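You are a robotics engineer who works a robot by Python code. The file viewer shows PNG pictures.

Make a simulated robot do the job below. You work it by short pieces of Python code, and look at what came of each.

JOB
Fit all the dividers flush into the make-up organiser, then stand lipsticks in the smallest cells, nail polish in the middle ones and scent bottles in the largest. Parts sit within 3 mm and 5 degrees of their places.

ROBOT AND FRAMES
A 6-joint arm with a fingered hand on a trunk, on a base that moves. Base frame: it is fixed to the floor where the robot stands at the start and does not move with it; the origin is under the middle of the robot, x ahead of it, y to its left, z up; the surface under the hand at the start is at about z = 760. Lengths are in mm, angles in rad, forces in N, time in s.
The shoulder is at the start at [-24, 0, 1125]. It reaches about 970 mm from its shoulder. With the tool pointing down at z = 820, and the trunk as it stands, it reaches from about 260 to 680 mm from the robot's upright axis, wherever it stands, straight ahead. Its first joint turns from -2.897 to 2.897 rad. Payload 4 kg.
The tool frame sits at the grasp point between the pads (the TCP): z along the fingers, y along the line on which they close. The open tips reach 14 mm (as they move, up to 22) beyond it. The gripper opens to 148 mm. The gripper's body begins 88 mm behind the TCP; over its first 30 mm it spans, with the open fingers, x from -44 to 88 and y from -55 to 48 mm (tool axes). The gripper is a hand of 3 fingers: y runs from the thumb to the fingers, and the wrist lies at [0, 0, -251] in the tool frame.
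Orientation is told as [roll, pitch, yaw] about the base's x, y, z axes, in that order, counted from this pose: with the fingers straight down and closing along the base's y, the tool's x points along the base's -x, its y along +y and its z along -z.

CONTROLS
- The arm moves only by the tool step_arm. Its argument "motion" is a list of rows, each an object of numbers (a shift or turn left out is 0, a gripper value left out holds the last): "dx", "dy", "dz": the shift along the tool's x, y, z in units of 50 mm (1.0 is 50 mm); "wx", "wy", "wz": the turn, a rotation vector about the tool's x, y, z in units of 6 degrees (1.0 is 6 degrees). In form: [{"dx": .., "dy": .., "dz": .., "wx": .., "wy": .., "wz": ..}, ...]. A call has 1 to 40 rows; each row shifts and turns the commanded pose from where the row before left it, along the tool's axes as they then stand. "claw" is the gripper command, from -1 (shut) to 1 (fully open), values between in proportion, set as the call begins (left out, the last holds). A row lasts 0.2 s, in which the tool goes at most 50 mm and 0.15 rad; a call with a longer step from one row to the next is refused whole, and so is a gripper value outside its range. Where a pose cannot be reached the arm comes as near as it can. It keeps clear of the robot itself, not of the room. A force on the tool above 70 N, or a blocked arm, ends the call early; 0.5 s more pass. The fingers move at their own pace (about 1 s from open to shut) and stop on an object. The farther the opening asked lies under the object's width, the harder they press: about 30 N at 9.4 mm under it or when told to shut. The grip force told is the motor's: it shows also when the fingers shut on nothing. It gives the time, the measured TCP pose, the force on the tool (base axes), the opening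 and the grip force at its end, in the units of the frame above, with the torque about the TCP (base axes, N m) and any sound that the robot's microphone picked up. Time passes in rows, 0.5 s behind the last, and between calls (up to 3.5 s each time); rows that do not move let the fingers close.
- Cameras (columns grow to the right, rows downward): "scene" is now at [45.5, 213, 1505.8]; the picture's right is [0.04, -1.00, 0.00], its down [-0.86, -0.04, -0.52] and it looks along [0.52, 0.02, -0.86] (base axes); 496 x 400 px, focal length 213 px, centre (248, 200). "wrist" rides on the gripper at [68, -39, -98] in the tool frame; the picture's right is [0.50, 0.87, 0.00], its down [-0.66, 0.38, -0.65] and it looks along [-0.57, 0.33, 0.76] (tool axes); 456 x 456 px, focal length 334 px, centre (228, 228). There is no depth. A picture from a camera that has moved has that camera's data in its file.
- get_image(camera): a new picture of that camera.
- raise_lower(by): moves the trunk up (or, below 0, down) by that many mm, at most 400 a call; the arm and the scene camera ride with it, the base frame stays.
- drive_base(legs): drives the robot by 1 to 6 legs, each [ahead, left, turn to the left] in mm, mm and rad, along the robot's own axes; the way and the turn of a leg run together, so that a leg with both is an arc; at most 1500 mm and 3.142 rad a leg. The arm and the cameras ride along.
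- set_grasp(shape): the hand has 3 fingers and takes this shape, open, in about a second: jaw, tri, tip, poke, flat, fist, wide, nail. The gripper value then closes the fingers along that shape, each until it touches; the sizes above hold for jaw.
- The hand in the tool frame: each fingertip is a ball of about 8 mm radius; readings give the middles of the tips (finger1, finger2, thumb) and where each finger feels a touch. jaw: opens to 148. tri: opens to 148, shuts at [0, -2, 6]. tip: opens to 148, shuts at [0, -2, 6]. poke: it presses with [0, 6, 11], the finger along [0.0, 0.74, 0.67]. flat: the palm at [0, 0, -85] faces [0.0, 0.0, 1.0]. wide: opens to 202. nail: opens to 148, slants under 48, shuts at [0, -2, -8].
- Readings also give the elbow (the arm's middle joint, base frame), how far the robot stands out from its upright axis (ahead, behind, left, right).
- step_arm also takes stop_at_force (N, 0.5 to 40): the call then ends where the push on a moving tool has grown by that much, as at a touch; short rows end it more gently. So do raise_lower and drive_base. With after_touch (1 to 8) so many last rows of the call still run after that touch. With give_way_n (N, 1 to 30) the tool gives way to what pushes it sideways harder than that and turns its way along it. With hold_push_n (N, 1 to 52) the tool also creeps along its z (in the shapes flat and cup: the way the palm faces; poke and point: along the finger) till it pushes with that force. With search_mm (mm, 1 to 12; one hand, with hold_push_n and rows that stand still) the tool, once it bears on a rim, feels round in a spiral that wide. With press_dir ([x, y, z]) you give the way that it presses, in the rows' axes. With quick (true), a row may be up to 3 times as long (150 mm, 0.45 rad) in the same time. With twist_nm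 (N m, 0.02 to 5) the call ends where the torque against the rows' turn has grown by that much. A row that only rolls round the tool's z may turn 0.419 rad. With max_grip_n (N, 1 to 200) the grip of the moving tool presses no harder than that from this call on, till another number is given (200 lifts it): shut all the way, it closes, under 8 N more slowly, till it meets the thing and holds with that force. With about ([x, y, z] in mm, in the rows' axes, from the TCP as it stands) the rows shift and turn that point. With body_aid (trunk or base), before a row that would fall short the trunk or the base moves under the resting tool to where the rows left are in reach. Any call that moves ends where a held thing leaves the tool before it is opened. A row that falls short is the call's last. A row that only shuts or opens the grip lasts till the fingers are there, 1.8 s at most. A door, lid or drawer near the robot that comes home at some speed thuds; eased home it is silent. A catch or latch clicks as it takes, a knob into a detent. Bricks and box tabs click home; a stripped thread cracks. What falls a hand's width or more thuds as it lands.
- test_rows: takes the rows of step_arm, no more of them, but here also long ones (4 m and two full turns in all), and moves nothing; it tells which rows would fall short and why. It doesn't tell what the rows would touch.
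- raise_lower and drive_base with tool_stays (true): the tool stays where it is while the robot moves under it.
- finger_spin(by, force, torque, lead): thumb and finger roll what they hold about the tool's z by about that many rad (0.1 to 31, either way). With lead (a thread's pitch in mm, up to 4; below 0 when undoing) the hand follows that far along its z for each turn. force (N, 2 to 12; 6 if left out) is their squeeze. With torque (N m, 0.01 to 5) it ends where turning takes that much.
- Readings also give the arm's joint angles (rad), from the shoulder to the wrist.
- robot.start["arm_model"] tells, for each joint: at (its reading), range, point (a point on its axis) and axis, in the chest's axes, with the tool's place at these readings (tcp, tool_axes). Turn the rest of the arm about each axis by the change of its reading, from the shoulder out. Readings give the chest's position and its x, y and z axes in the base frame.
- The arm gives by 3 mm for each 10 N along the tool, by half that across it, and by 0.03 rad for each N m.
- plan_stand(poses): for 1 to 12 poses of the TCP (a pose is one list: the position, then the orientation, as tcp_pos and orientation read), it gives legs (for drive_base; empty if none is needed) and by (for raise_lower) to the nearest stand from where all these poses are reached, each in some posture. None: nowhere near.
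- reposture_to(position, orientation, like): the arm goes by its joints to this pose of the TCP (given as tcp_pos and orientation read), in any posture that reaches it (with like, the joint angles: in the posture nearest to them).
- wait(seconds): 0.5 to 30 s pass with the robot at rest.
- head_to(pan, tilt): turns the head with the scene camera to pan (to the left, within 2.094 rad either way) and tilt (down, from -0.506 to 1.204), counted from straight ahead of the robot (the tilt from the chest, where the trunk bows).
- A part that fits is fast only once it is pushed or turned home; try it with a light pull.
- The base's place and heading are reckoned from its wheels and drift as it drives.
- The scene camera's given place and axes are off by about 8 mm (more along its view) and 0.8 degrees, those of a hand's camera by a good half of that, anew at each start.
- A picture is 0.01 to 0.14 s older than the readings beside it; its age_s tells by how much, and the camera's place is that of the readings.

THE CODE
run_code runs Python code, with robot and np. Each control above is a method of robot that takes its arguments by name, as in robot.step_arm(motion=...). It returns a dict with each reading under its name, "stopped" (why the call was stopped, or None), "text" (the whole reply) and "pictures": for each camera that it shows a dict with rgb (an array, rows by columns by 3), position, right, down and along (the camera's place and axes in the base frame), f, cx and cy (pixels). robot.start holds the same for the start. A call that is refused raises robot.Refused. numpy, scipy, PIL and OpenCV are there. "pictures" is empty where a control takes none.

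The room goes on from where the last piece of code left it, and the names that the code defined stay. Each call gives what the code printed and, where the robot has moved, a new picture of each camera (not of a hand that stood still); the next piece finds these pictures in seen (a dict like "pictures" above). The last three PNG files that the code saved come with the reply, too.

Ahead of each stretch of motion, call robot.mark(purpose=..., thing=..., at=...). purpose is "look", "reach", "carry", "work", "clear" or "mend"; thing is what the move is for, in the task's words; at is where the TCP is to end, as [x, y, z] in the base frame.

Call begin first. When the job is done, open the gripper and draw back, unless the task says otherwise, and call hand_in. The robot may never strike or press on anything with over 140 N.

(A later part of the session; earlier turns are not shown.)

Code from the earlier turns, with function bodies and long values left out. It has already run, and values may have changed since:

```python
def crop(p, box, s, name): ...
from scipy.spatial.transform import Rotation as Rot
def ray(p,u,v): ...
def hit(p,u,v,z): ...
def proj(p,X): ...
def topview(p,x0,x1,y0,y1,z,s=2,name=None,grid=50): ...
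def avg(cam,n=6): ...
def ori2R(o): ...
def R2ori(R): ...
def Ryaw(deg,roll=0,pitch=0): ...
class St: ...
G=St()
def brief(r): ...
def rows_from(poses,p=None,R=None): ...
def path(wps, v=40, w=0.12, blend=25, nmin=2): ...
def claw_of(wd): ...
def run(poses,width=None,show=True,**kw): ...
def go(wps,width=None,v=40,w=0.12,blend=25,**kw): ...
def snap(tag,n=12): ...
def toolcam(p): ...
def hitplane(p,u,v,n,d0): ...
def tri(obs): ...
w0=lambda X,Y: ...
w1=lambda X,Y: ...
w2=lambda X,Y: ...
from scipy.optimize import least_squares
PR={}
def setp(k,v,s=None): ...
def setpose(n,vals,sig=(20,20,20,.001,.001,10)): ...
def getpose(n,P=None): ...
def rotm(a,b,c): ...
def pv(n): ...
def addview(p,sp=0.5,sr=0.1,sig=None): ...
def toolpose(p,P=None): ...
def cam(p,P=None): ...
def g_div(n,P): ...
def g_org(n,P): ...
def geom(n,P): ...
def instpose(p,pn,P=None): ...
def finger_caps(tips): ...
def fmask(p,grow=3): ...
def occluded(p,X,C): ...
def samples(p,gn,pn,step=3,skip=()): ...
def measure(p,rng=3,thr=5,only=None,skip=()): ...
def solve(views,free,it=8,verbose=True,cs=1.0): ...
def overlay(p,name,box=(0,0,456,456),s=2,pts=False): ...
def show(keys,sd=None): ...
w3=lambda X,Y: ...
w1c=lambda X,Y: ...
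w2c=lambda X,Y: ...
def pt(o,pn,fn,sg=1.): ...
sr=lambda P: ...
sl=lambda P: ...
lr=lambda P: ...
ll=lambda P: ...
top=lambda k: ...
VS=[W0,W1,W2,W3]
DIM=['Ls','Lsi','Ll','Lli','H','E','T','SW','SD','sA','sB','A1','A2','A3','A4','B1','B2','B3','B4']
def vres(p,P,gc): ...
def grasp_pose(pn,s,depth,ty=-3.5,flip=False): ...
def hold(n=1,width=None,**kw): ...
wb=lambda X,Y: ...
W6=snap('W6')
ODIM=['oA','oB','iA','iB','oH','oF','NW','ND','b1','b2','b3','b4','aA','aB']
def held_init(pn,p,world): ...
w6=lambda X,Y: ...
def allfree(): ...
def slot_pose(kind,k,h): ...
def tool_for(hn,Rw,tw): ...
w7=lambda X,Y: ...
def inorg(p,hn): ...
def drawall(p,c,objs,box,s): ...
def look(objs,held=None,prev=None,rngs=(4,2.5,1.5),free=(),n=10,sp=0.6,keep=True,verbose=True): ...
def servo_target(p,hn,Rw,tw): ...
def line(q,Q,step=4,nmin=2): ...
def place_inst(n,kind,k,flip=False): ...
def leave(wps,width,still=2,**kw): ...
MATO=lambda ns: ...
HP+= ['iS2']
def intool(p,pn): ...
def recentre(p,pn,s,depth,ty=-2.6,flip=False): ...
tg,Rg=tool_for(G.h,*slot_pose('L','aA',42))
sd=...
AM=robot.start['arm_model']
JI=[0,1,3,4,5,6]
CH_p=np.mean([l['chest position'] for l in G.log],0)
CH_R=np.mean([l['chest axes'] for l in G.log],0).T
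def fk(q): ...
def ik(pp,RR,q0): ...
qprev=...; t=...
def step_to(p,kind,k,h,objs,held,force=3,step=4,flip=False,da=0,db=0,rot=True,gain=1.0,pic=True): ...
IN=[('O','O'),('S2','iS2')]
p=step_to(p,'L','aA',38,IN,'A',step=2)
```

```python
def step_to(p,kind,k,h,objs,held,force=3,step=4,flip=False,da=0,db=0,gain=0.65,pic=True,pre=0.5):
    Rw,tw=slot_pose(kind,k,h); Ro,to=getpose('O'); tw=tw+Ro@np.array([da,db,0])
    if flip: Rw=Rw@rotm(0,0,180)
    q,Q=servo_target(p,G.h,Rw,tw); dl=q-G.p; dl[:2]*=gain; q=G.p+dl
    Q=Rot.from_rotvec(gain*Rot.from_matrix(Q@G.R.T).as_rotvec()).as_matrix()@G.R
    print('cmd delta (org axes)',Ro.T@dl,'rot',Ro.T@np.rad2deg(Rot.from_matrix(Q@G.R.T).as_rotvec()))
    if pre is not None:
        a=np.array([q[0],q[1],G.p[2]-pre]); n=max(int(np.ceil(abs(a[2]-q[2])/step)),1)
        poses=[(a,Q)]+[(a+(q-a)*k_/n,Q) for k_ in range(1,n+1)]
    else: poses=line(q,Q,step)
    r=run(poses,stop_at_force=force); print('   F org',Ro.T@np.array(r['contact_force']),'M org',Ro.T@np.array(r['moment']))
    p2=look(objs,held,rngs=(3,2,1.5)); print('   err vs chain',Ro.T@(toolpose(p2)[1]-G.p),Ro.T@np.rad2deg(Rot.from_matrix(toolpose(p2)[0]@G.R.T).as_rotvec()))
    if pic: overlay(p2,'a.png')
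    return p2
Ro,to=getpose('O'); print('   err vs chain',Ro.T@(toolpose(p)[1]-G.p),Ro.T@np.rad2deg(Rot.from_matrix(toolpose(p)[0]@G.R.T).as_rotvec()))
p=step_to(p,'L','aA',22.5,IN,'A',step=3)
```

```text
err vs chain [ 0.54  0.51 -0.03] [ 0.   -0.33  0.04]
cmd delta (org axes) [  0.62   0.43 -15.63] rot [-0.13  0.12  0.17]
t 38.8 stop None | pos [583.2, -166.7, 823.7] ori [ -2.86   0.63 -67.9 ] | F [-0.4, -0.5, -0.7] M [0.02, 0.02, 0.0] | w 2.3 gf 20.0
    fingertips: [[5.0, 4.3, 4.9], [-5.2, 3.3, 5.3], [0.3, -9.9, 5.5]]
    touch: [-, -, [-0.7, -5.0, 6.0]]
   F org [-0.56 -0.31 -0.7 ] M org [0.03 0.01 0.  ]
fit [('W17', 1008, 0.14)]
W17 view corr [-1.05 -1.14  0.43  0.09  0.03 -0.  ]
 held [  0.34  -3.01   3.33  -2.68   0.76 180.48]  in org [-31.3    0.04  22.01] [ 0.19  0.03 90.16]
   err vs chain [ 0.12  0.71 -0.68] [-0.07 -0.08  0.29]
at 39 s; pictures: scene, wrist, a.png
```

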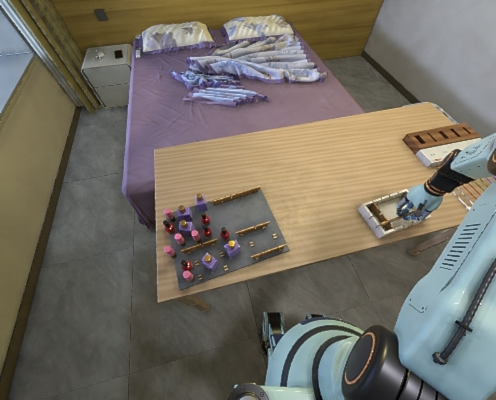

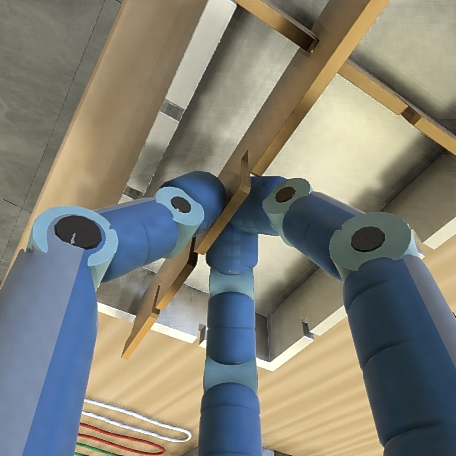

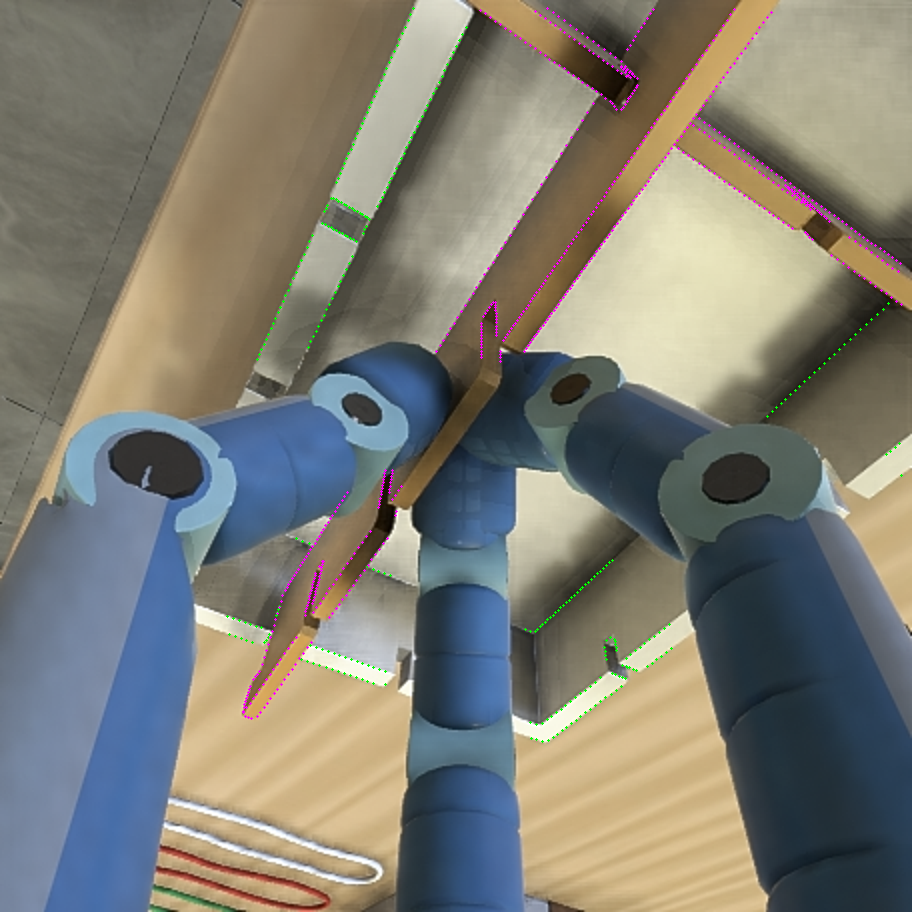

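```python
p=step_to(p,'L','aA',12.5,IN,'A',step=3,gain=0.8)
```

```text
cmd delta (org axes) [ 0.64 -0.04 -9.5 ] rot [ 0.02 -0.15 -0.12]
t 40.6 stop stopped in row 5: the force on the tool changed by as much as was asked; the commanded pose now lies on the row's line, as far along as the tool got | pos [583.2, -168.2, 815.9] ori [ -2.81   0.86 -68.12] | F [0.0, -1.2, 0.1] M [0.02, 0.05, 0.02] | w 2.3 gf 19.9
    fingertips: [[5.0, 4.3, 4.9], [-5.2, 3.3, 5.3], [0.3, -9.9, 5.5]]
    touch: [-, -, [-0.2, -5.5, 6.5]]
    stopped in row 5: the force on the tool changed by as much as was asked; the commanded pose now lies on the row's line, as far along as the tool got
   F org [-0.46 -1.11  0.1 ] M org [0.04 0.04 0.02]
fit [('W18', 986, 0.17)]
W18 view corr [-0.7  -0.32 -0.19 -0.22 -0.06  0.08]
 held [  1.04  -2.91   3.1   -2.24  -2.31 180.65]  in org [-30.86  -1.58  13.67] [ 0.63 -2.96 90.2 ]
   err vs chain [-1.01 -0.02 -0.79] [-0.19  0.06  0.45]
at 41 s; pictures: scene, wrist, a.png
```

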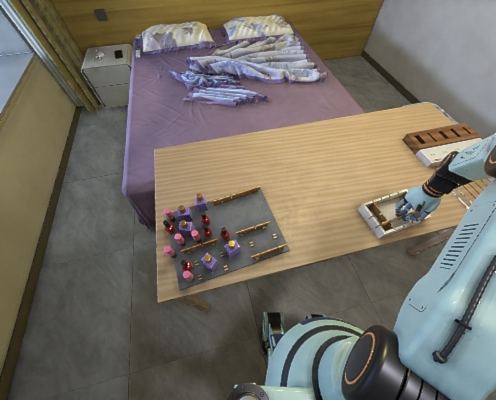

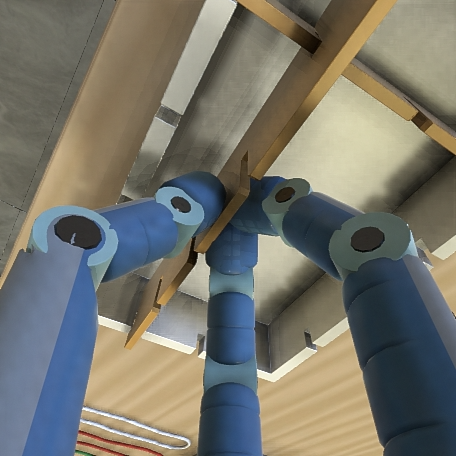

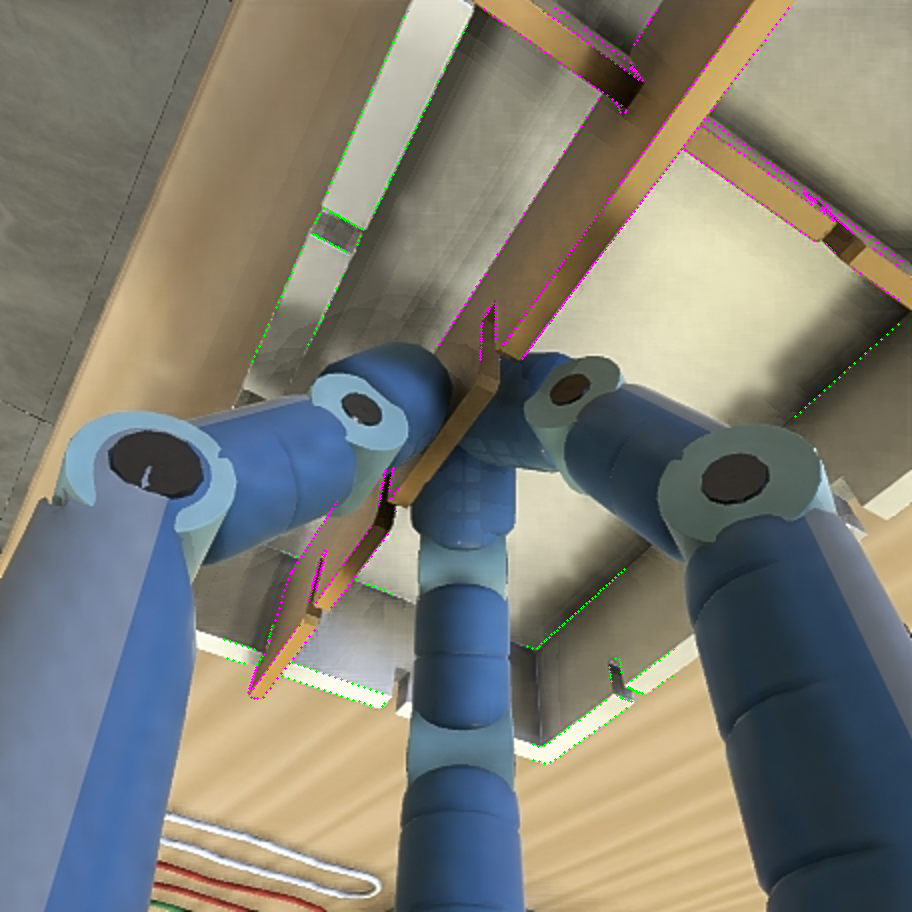

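```python
def ends(p,L=101,E=(19.3,9.7)):
    Rh,th=instpose(p,G.h); Ro,to=getpose(p.get('org','O'))
    return [Ro.T@(th+Rh@np.array([s*L,0,-e])-to) for s,e in zip((1,-1),E)]
print(ends(p))
Ro,to=getpose('O')
Rw,tw=slot_pose('L','aA',8.0); tw=tw+Ro@np.array([0.15,0,0])
q,Q=servo_target(p,G.h,Rw,tw)
dl=Ro.T@(q-G.p); rv=Ro.T@Rot.from_matrix(Q@G.R.T).as_rotvec(); print(dl,np.rad2deg(rv))
a=G.p+Ro@np.array([dl[0],0,0]); Qa=Rot.from_rotvec(Ro@np.array([0,rv[1],rv[2]])).as_matrix()@G.R
dr=Rot.from_matrix(Qa.T@Q).as_rotvec()
poses=[(a,Qa),(a,Qa)]+[(a+(q-a)*k/4,Qa@Rot.from_rotvec(dr*k/4).as_matrix()) for k in range(1,5)]
r=run(poses,stop_at_force=5)
p=look(IN,'A',rngs=(8,5,3,1.5)); print(ends(p)); overlay(p,'a.png')
```

```text
[array([-31.44, 100.28,  -0.39]), array([ -30.61, -101.95,   -1.22])]
[ 0.54  1.41 -5.69] [-2.95 -0.63 -0.22]
t 42.5 stop stopped in row 6: the force on the tool changed by as much as was asked; the commanded pose now lies on the row's line, as far along as the tool got | pos [583.5, -168.1, 814.6] ori [ -1.89  -1.55 -68.35] | F [0.8, -3.0, -0.5] M [-0.02, 0.02, 0.04] | w 2.3 gf 19.9
    fingertips: [[5.0, 4.3, 4.9], [-5.2, 3.3, 5.3], [0.3, -9.9, 5.5]]
    touch: [-, -, [0.1, -5.0, 5.7]]
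    stopped in row 6: the force on the tool changed by as much as was asked; the commanded pose now lies on the row's line, as far along as the tool got
fit [('W19', 940, 0.16)]
W19 view corr [-0.77 -0.66  0.08 -0.1   0.09  0.07]
 held [  1.93  -2.7    2.85  -1.1   -5.58 181.03]  in org [-30.38  -1.96  12.4 ] [ 0.95 -3.98 90.16]
[array([-30.99, 100.13,   0.15]), array([ -30.27, -102.04,   -4.29])]
at 42 s; pictures: scene, wrist, a.png
```

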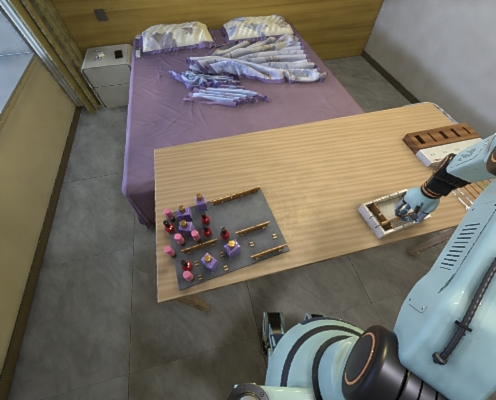

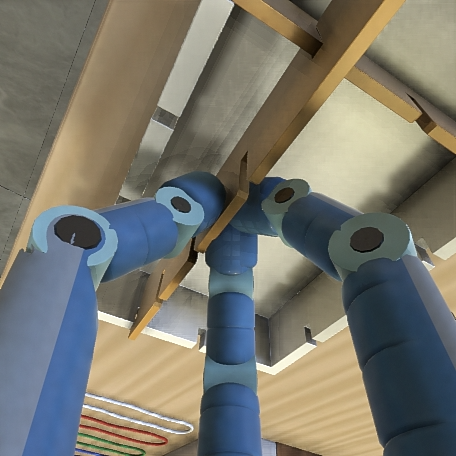

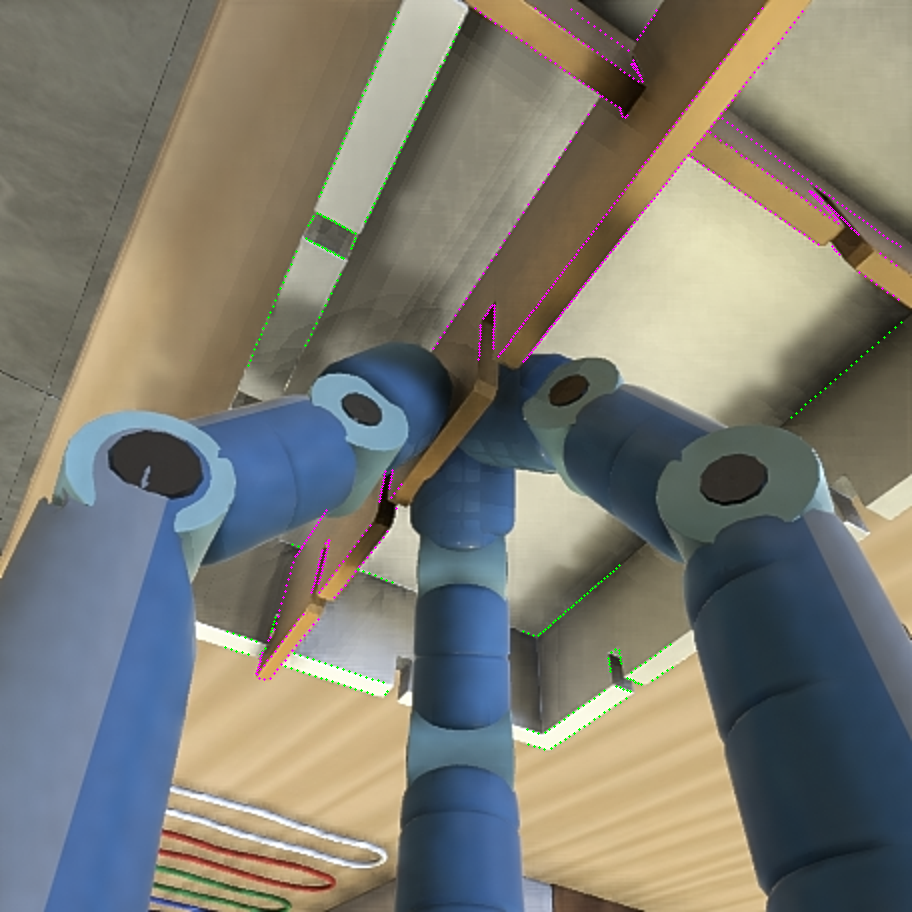

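```python
def orgmove(dl,rv_deg,pivot=None):
    Ro,to=getpose('O'); Rd=Rot.from_rotvec(Ro@np.deg2rad(rv_deg)).as_matrix()
    pv_=G.p if pivot is None else pivot
    return pv_+Rd@(G.p-pv_)+Ro@np.array(dl,float), Rd@G.R
poses=[orgmove([0.5,0,0],[-0.2,-0.6,-0.3]),orgmove([0.6,0,0],[-0.5,-0.7,-0.35]),orgmove([0.7,0,-0.2],[-1.0,-0.7,-0.4]),orgmove([0.8,0,-0.4],[-1.5,-0.7,-0.45]),orgmove([0.8,0.2,-0.6],[-2.0,-0.7,-0.45])]
r=run(poses,stop_at_force=6)
p=look(IN,'A',rngs=(8,5,3,1.5)); print(ends(p)); overlay(p,'a.png')
```

```text
t 44.0 stop None | pos [584.0, -166.9, 813.1] ori [ -1.55  -3.38 -68.64] | F [-1.0, -0.9, 0.3] M [-0.01, 0.05, 0.05] | w 2.3 gf 20.3
    fingertips: [[5.0, 4.3, 4.9], [-5.2, 3.3, 5.3], [0.3, -9.9, 5.5]]
    touch: [-, -, [-0.2, -5.2, 6.0]]
fit [('W20', 952, 0.15)]
W20 view corr [-0.53 -0.82 -0.1  -0.15 -0.18  0.12]
 held [  1.34  -2.93   3.23  -1.5   -4.59 181.09]  in org [-30.24  -0.61  11.42] [ 0.01 -1.07 90.07]
[array([-30.36, 100.73,  -5.99]), array([ -30.12, -101.41,   -0.16])]
at 44 s; pictures: scene, wrist, a.png
```

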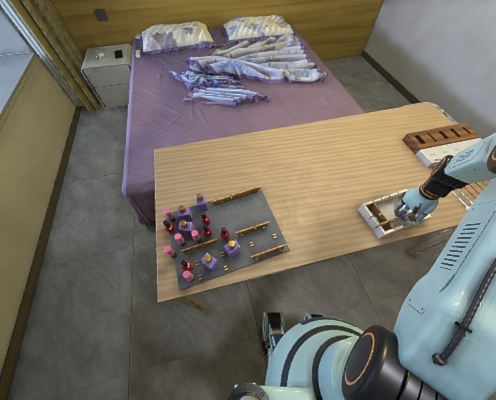

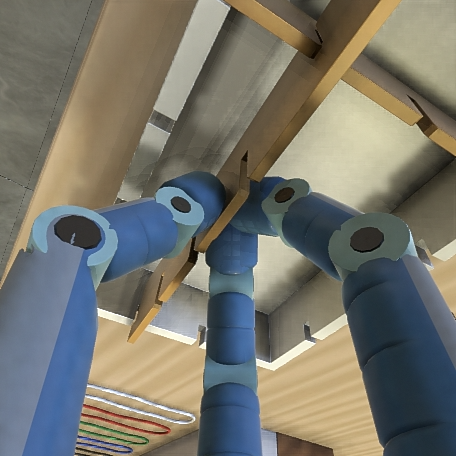

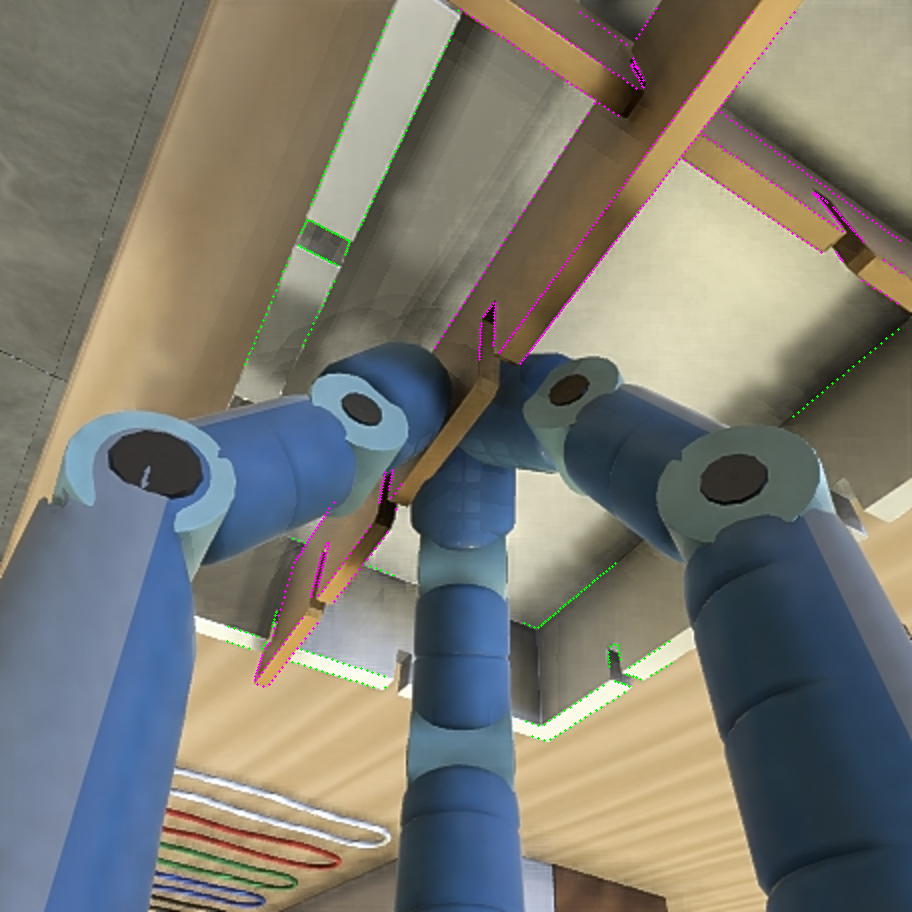

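```python
poses=[orgmove([-0.5,0.2,-0.3],[0,0,0.05]),orgmove([-0.5,0.2,-1.5],[0,0,0.05])]+[orgmove([-0.5,0.4,-z],[-0.25*i,0,0.1]) for i,z in enumerate((3.5,6,9,11.5,13.5))]
r=run(poses,stop_at_force=7)
p=look(IN,'A',rngs=(8,5,3,1.5)); print(ends(p)); overlay(p,'a.png')
```

```text
t 45.8 stop None | pos [583.8, -166.6, 801.2] ori [ -1.26  -4.47 -68.53] | F [-0.9, -0.1, 4.6] M [0.06, 0.0, 0.01] | w 2.3 gf 19.9
    fingertips: [[5.0, 4.3, 4.9], [-5.9, 5.3, 5.0], [-0.3, -8.3, 5.5]]
    touch: [-, -, [0.5, -4.7, 5.8]]
fit [('W21', 994, 0.16)]
W21 view corr [-0.89 -0.25 -0.17  0.01 -0.16  0.04]
 held [  1.1   -3.     3.87  -1.58  -4.57 181.17]  in org [-30.33   0.1   -0.2 ] [-0.35 -0.05 90.18]
[array([-30.53, 101.12, -19.41]), array([ -29.96, -100.89,   -9.99])]
at 46 s; pictures: scene, wrist, a.png
```

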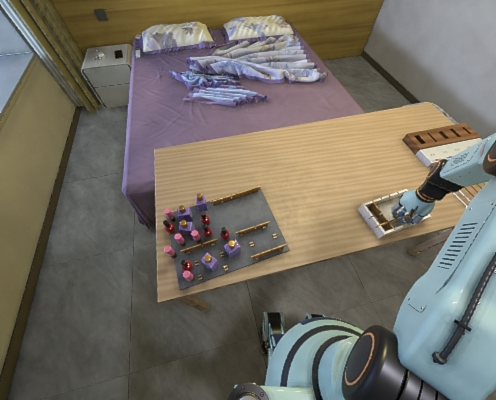

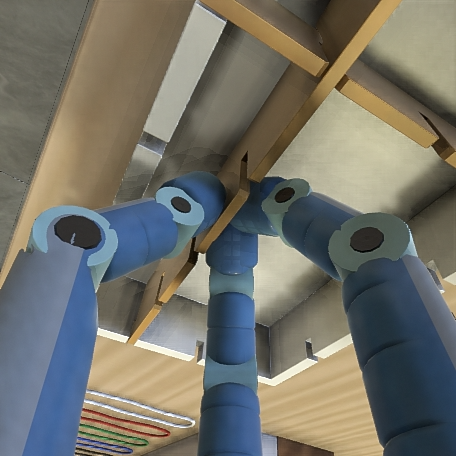

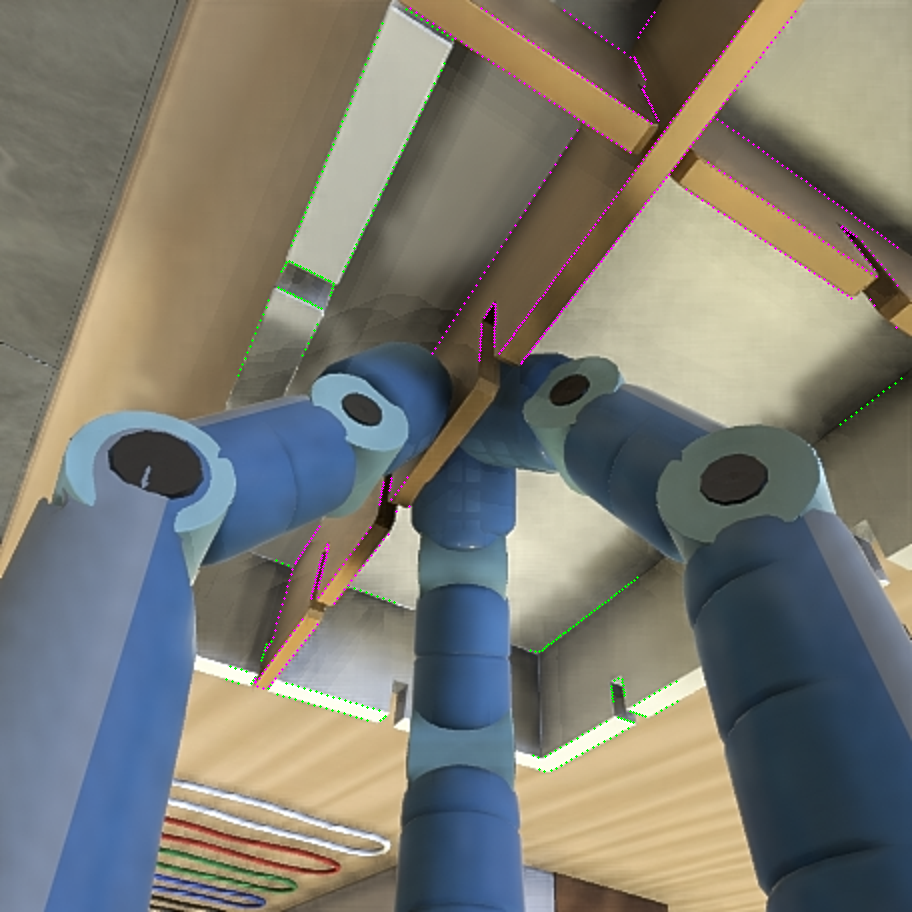

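```python
place_inst('A','L','aA'); IN.append(('A','iA')); HP.append('iA')
robot.mark(purpose='clear',thing='long divider',at=(G.p+[0,0,35]).round().tolist())
p0=G.p.copy()
leave([(p0+[0,0,35],Ryaw(-68))],16,still=1)
p=look(IN,free=['iA','iS2']); print(pv('iA'),pv('iS2')); overlay(p,'b.png')
G.off=toolpose(p)[1]-G.p; print(G.off)
G.p=G.p+np.array([-1.0,0,-0.3])
tg,Rg=grasp_pose('mS3',-22,8,ty=-2.8)
robot.mark(purpose='reach',thing='short divider (one slot up, one down)',at=tg.round().tolist())
go([([565,-80,875],Rg),(tg+[5,-50,70],Rg),(tg+[0,0,28],Rg)],width=40,v=45)
p=look(MATO(['S1','S3','B'])); print(intool(p,'mS3'),toolpose(p)[1]-G.p)
overlay(p,'a.png')
```

```text
t 48.1 stop None | pos [584.4, -166.0, 834.3] ori [  0.17   0.63 -67.78] | F [-0.3, 0.2, 0.3] M [0.04, 0.01, 0.0] | w 15.8 gf 0.0
    fingertips: [[13.2, 7.4, 6.1], [-13.0, 8.5, 5.8], [-0.5, -15.7, 6.0]]
fit [('W22', 936, 0.14)]
W22 view corr [-0.87  0.18 -0.15  0.01  0.07  0.04]
[-30.16   0.21  -0.27   0.06   0.07  89.98] [ -0.06  60.12   0.21  -0.1    0.04 179.99]
[-0.85  1.46 -2.26]
t 51.8 stop None | pos [523.0, 368.4, 833.3] ori [  0.11   0.57 -67.32] | F [-0.1, -0.3, 0.5] M [-0.01, -0.01, -0.01] | w 39.7 gf 0.1
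    fingertips: [[23.8, 14.8, 6.0], [-24.0, 14.0, 5.5], [0.1, -28.7, 5.8]]
fit [('W23', 397, 0.08)]
W23 view corr [ 0.03 -0.13 -0.22  0.    0.09  0.03]
(array([20.06, -2.62, 29.05]), np.float64(0.36350330175940787)) [-0.71  1.54  2.87]
at 52 s; pictures: scene, wrist, b.png, a.png
```

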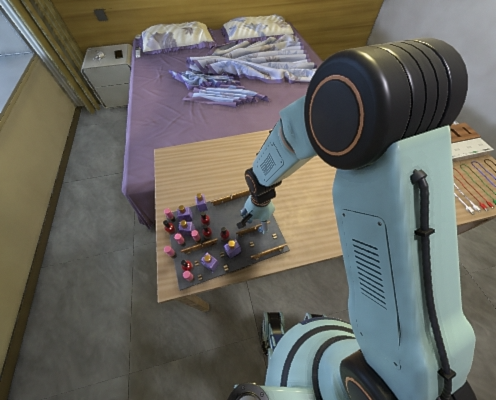

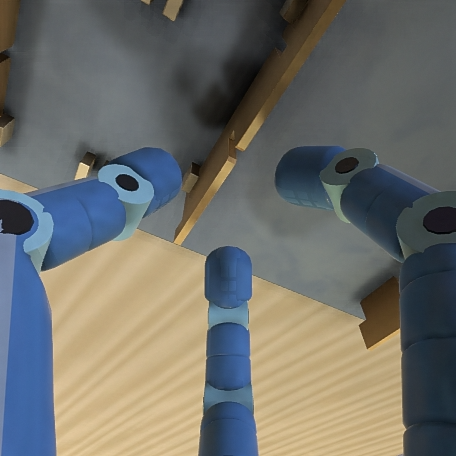

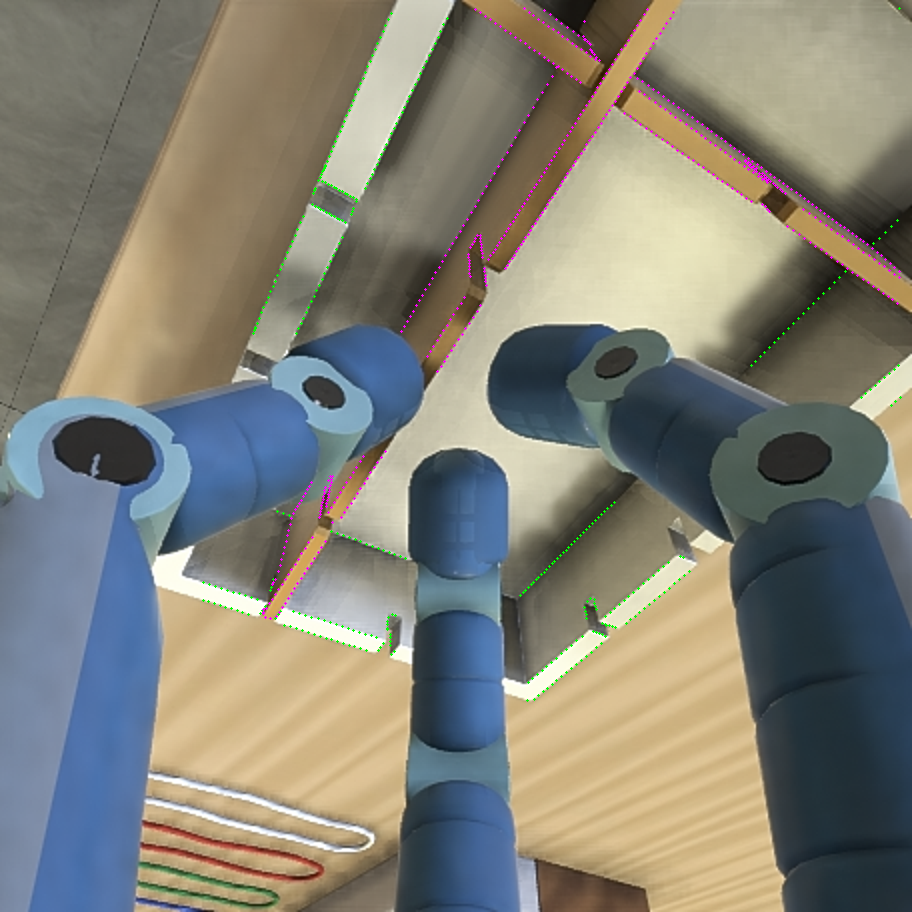

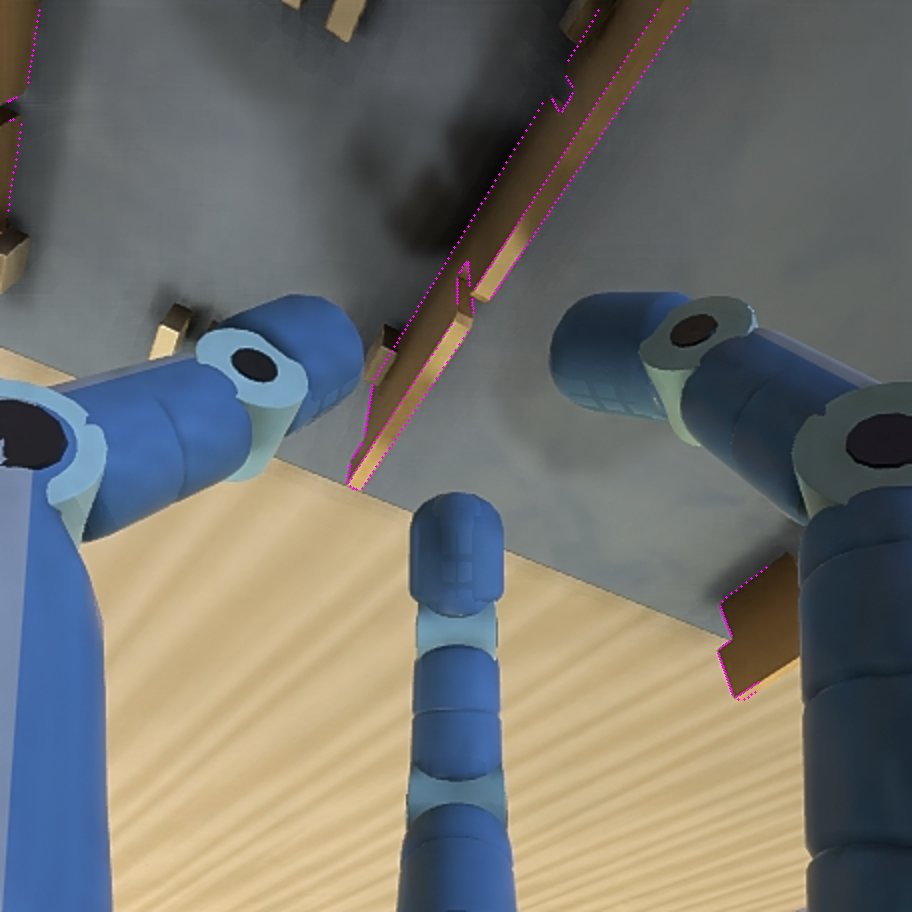

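```python
def rebase(p,gp=0.6,gr=0.8):
    R,t=toolpose(p); G.p=G.p+gp*(t-G.p); G.R=Rot.from_rotvec(gr*Rot.from_matrix(R@G.R.T).as_rotvec()).as_matrix()@G.R
def held_guess(name,s,depth=9):
    G.n+=1; hn='h%d'%G.n; setpose(hn,[s,-2.6,depth-6,-2,0,180],(3,3,3,5,5,5)); G.h=hn
rebase(p)
go([(tg,Rg)],v=14)
p=look(MATO(['S1','S3','B'])); print(intool(p,'mS3'))
hold(1,0,max_grip_n=20)
held_guess('S3',-intool(p,'mS3')[0][0],6-intool(p,'mS3')[0][2])
robot.mark(purpose='carry',thing='short divider (one slot up, one down)',at=[651,-205,802])
p0=G.p.copy()
tg,Rg=tool_for(G.h,*slot_pose('S','b4',60))
go([(p0+[0,0,55],G.R),(p0+[15,-80,85],Ryaw(-58)),(tg+[-10,40,25],Ryaw(15)),(tg,Rg)],blend=20,v=45)
p=look(IN,'S3',rngs=(6,4,2.5,1.5)); print(toolpose(p)[1]-G.p)
overlay(p,'a.png')
```

```text
t 53.2 stop None | pos [523.2, 365.8, 806.1] ori [ -0.06   0.23 -67.67] | F [0.3, 0.3, -0.2] M [0.04, -0.01, -0.01] | w 39.7 gf 0.0
    fingertips: [[23.8, 14.8, 6.0], [-24.0, 14.0, 5.5], [0.1, -28.7, 5.8]]
fit [('W24', 380, 0.09)]
W24 view corr [-0.07 -0.38  0.17 -0.02  0.02  0.01]
(array([22.29, -1.62,  1.53]), np.float64(-0.0533832540967098))
t 54.9 stop None | pos [523.2, 365.7, 806.4] ori [  0.     0.29 -67.67] | F [0.2, 0.1, 1.2] M [-0.02, 0.04, 0.02] | w 4.4 gf 10.9
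    mean force: [0.4, 0.06, 0.2]
    fingertips: [[11.2, 7.9, 6.3], [-8.1, 5.7, 5.3], [-0.2, -12.1, 7.0]]
    touch: [-, [-8.4, -1.1, 6.4], [0.3, -5.1, 7.1]]
t 59.2 stop None | pos [650.7, -200.7, 866.2] ori [-1.6  -0.06 22.17] | F [-0.4, 0.0, -0.9] M [-0.01, 0.01, 0.0] | w 4.7 gf 19.3
    fingertips: [[5.8, 6.0, 3.9], [-5.0, 5.3, 4.3], [0.2, -8.3, 4.8]]
    touch: [-, -, [0.4, -4.3, 5.2]]
fit [('W26', 979, 0.16)]
W26 view corr [-0.26 -0.84 -0.76 -0.   -0.01 -0.07]
 held [-22.68  -1.63  -0.06  -2.46   0.42 179.55]  in org [ -0.94 -58.42  61.03] [ -0.86   0.46 179.28]
[-0.68  0.21 -0.38]
at 59 s; pictures: scene, wrist, a.png
```

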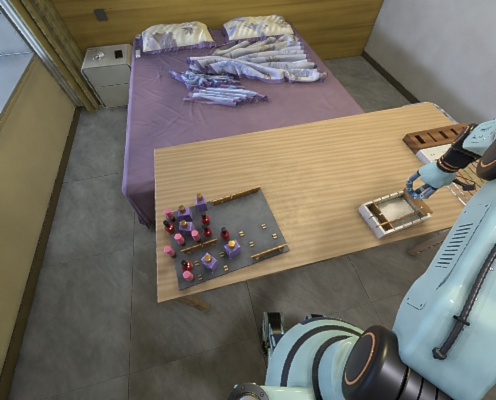

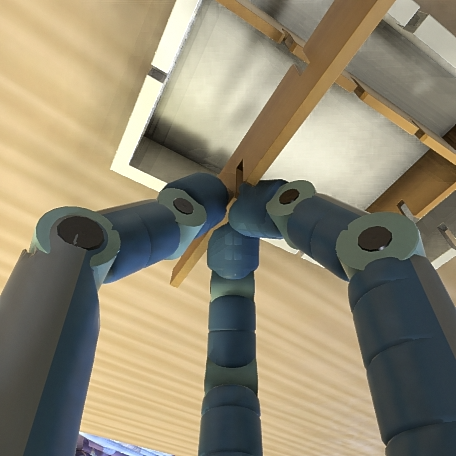

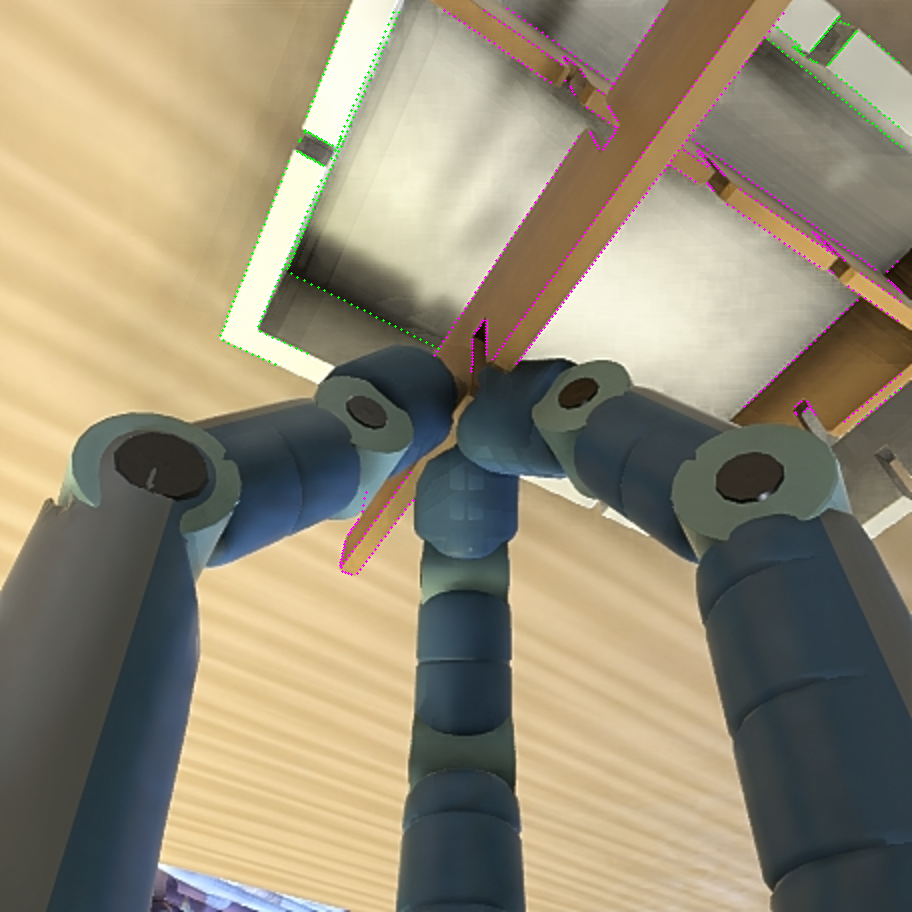

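```python
p=step_to(p,'S','b4',38.5,IN,'S3',step=5,gain=0.85,pre=None); print(ends(p,62,(9.7,9.7)),ends(p,57.9,(35.7,35.7)))
```

```text
cmd delta (org axes) [  0.78  -1.1  -22.74] rot [-0.73  0.39  0.61]
t 60.7 stop None | pos [650.6, -202.7, 844.2] ori [-2.46  0.34 22.98] | F [0.4, 0.0, -0.9] M [0.01, 0.0, 0.0] | w 4.7 gf 19.9
    fingertips: [[5.8, 6.0, 3.9], [-5.0, 5.3, 4.3], [0.2, -8.3, 4.8]]
    touch: [-, -, [-0.1, -4.0, 5.3]]
   F org [ 0.37 -0.15 -0.9 ] M org [ 0.01 -0.    0.  ]
fit [('W27', 1002, 0.16)]
W27 view corr [-0.2  -0.25 -0.35  0.07  0.03 -0.06]
 held [-22.35  -1.38  -0.7   -2.32   0.66 179.42]  in org [ -0.93 -59.77  37.48] [   0.09    0.36 -179.99]
   err vs chain [-1.66  0.3  -0.71] [ 0.32 -0.06 -0.05]
[array([-62.87, -59.8 ,  27.39]), array([ 61.13, -59.78,  28.16])] [array([-58.6 , -59.84,   1.42]), array([ 57.19, -59.82,   2.14])]
at 61 s; pictures: scene, wrist, a.png
```

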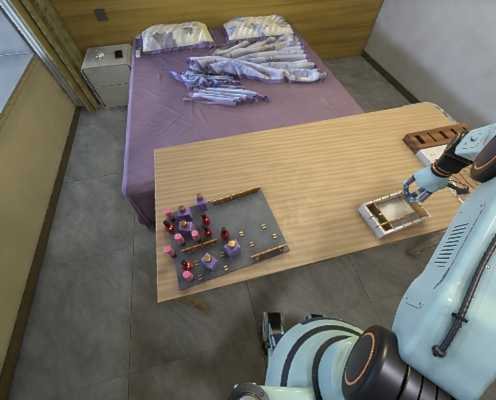

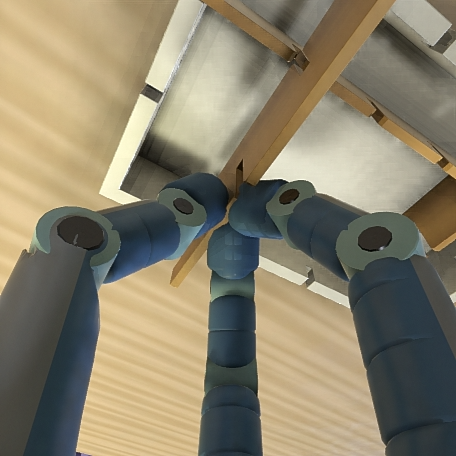

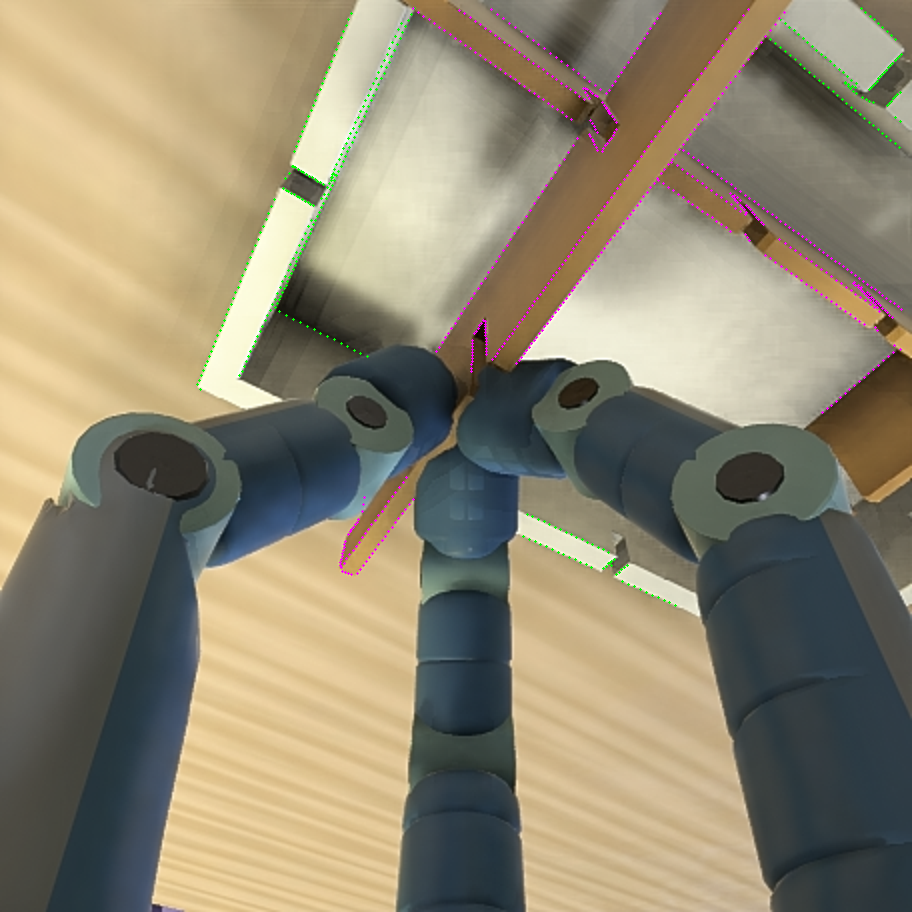

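```python
p=step_to(p,'S','b4',12.5,IN,'S3',step=4,gain=0.85,da=0.1); print(ends(p,62,(9.7,9.7)))
```

```text
cmd delta (org axes) [  0.88  -0.19 -25.11] rot [ 0.08  0.3  -0.01]
t 62.9 stop stopped in row 8: the force on the tool changed by as much as was asked; the commanded pose now lies on the row's line, as far along as the tool got | pos [651.5, -201.9, 825.7] ori [-2.52  0.34 23.03] | F [1.0, 1.1, 0.8] M [-0.01, 0.02, 0.01] | w 4.8 gf 19.9
    fingertips: [[5.8, 6.0, 3.9], [-5.0, 5.3, 4.3], [0.2, -8.3, 4.8]]
    touch: [-, -, [0.3, -3.1, 5.1]]
    stopped in row 8: the force on the tool changed by as much as was asked; the commanded pose now lies on the row's line, as far along as the tool got
   F org [1.34 0.64 0.8 ] M org [-0.    0.02  0.01]
fit [('W28', 952, 0.2)]
W28 view corr [-0.08 -0.09 -0.9   0.09  0.14 -0.02]
 held [-21.94  -1.47   0.7   -1.75  -2.98 179.7 ]  in org [  1.4  -58.95  20.05] [   0.64   -3.39 -179.86]
   err vs chain [ 0.09  0.38 -1.91] [ 0.27 -0.26 -0.04]
[array([-61.06, -59.21,  14.04]), array([ 62.72, -58.91,   6.7 ])]
at 63 s; pictures: scene, wrist, a.png
```

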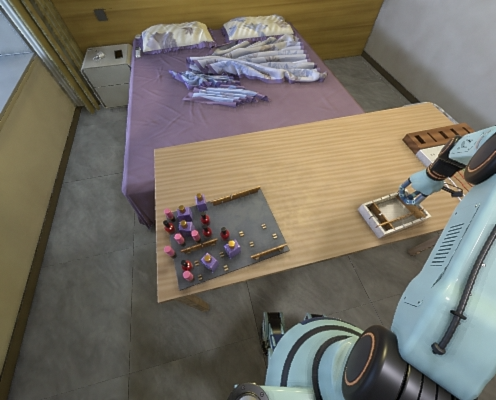

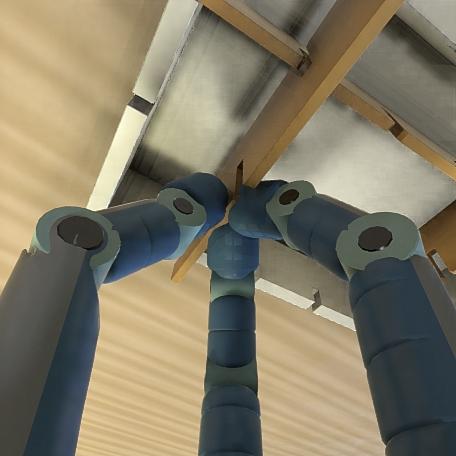

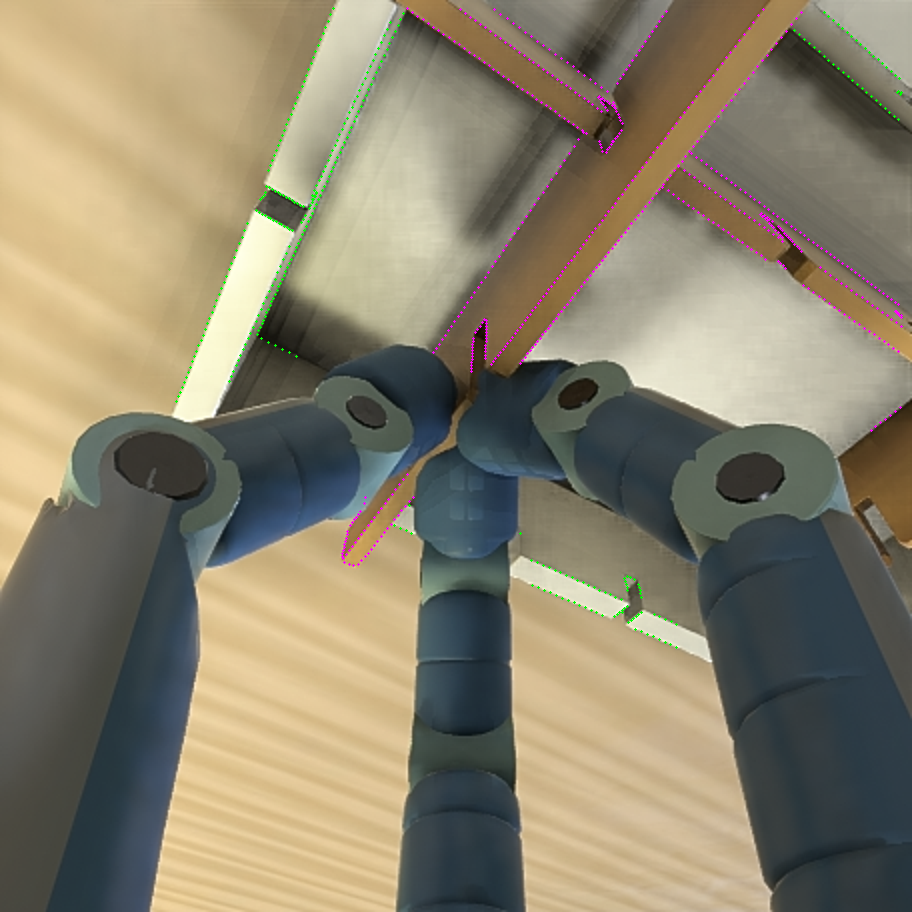

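```python
p=step_to(p,'S','b4',13,IN,'S3',step=1.8,gain=0.95,da=0.3,pre=None,force=4); print(ends(p,62,(9.7,9.7)))
```

```text
cmd delta (org axes) [-1.03 -1.05 -5.73] rot [ 0.61 -3.22 -0.15]
t 64.2 stop stopped in row 4: the force on the tool changed by as much as was asked; the commanded pose now lies on the row's line, as far along as the tool got | pos [651.9, -203.1, 823.3] ori [-2.29 -1.26 22.92] | F [3.4, 1.3, 1.1] M [0.0, 0.01, 0.01] | w 4.8 gf 19.5
    fingertips: [[5.8, 6.0, 3.9], [-6.0, 4.5, 3.3], [0.2, -8.3, 4.8]]
    touch: [-, -, [0.2, -3.6, 5.2]]
    stopped in row 4: the force on the tool changed by as much as was asked; the commanded pose now lies on the row's line, as far along as the tool got
   F org [ 3.64 -0.09  1.1 ] M org [0.   0.01 0.01]
fit [('W29', 939, 0.2)]
W29 view corr [-0.14 -0.1   0.17  0.04  0.14  0.03]
 held [-20.35  -0.36  -0.21  -1.24  -4.62 178.57]  in org [  2.61 -59.48  17.92] [  0.9   -3.45 178.94]
   err vs chain [-0.19  0.01 -0.12] [0.13 0.15 0.01]
[array([-59.86, -58.48,  11.97]), array([ 63.9 , -60.76,   4.51])]
at 64 s; pictures: scene, wrist, a.png
```

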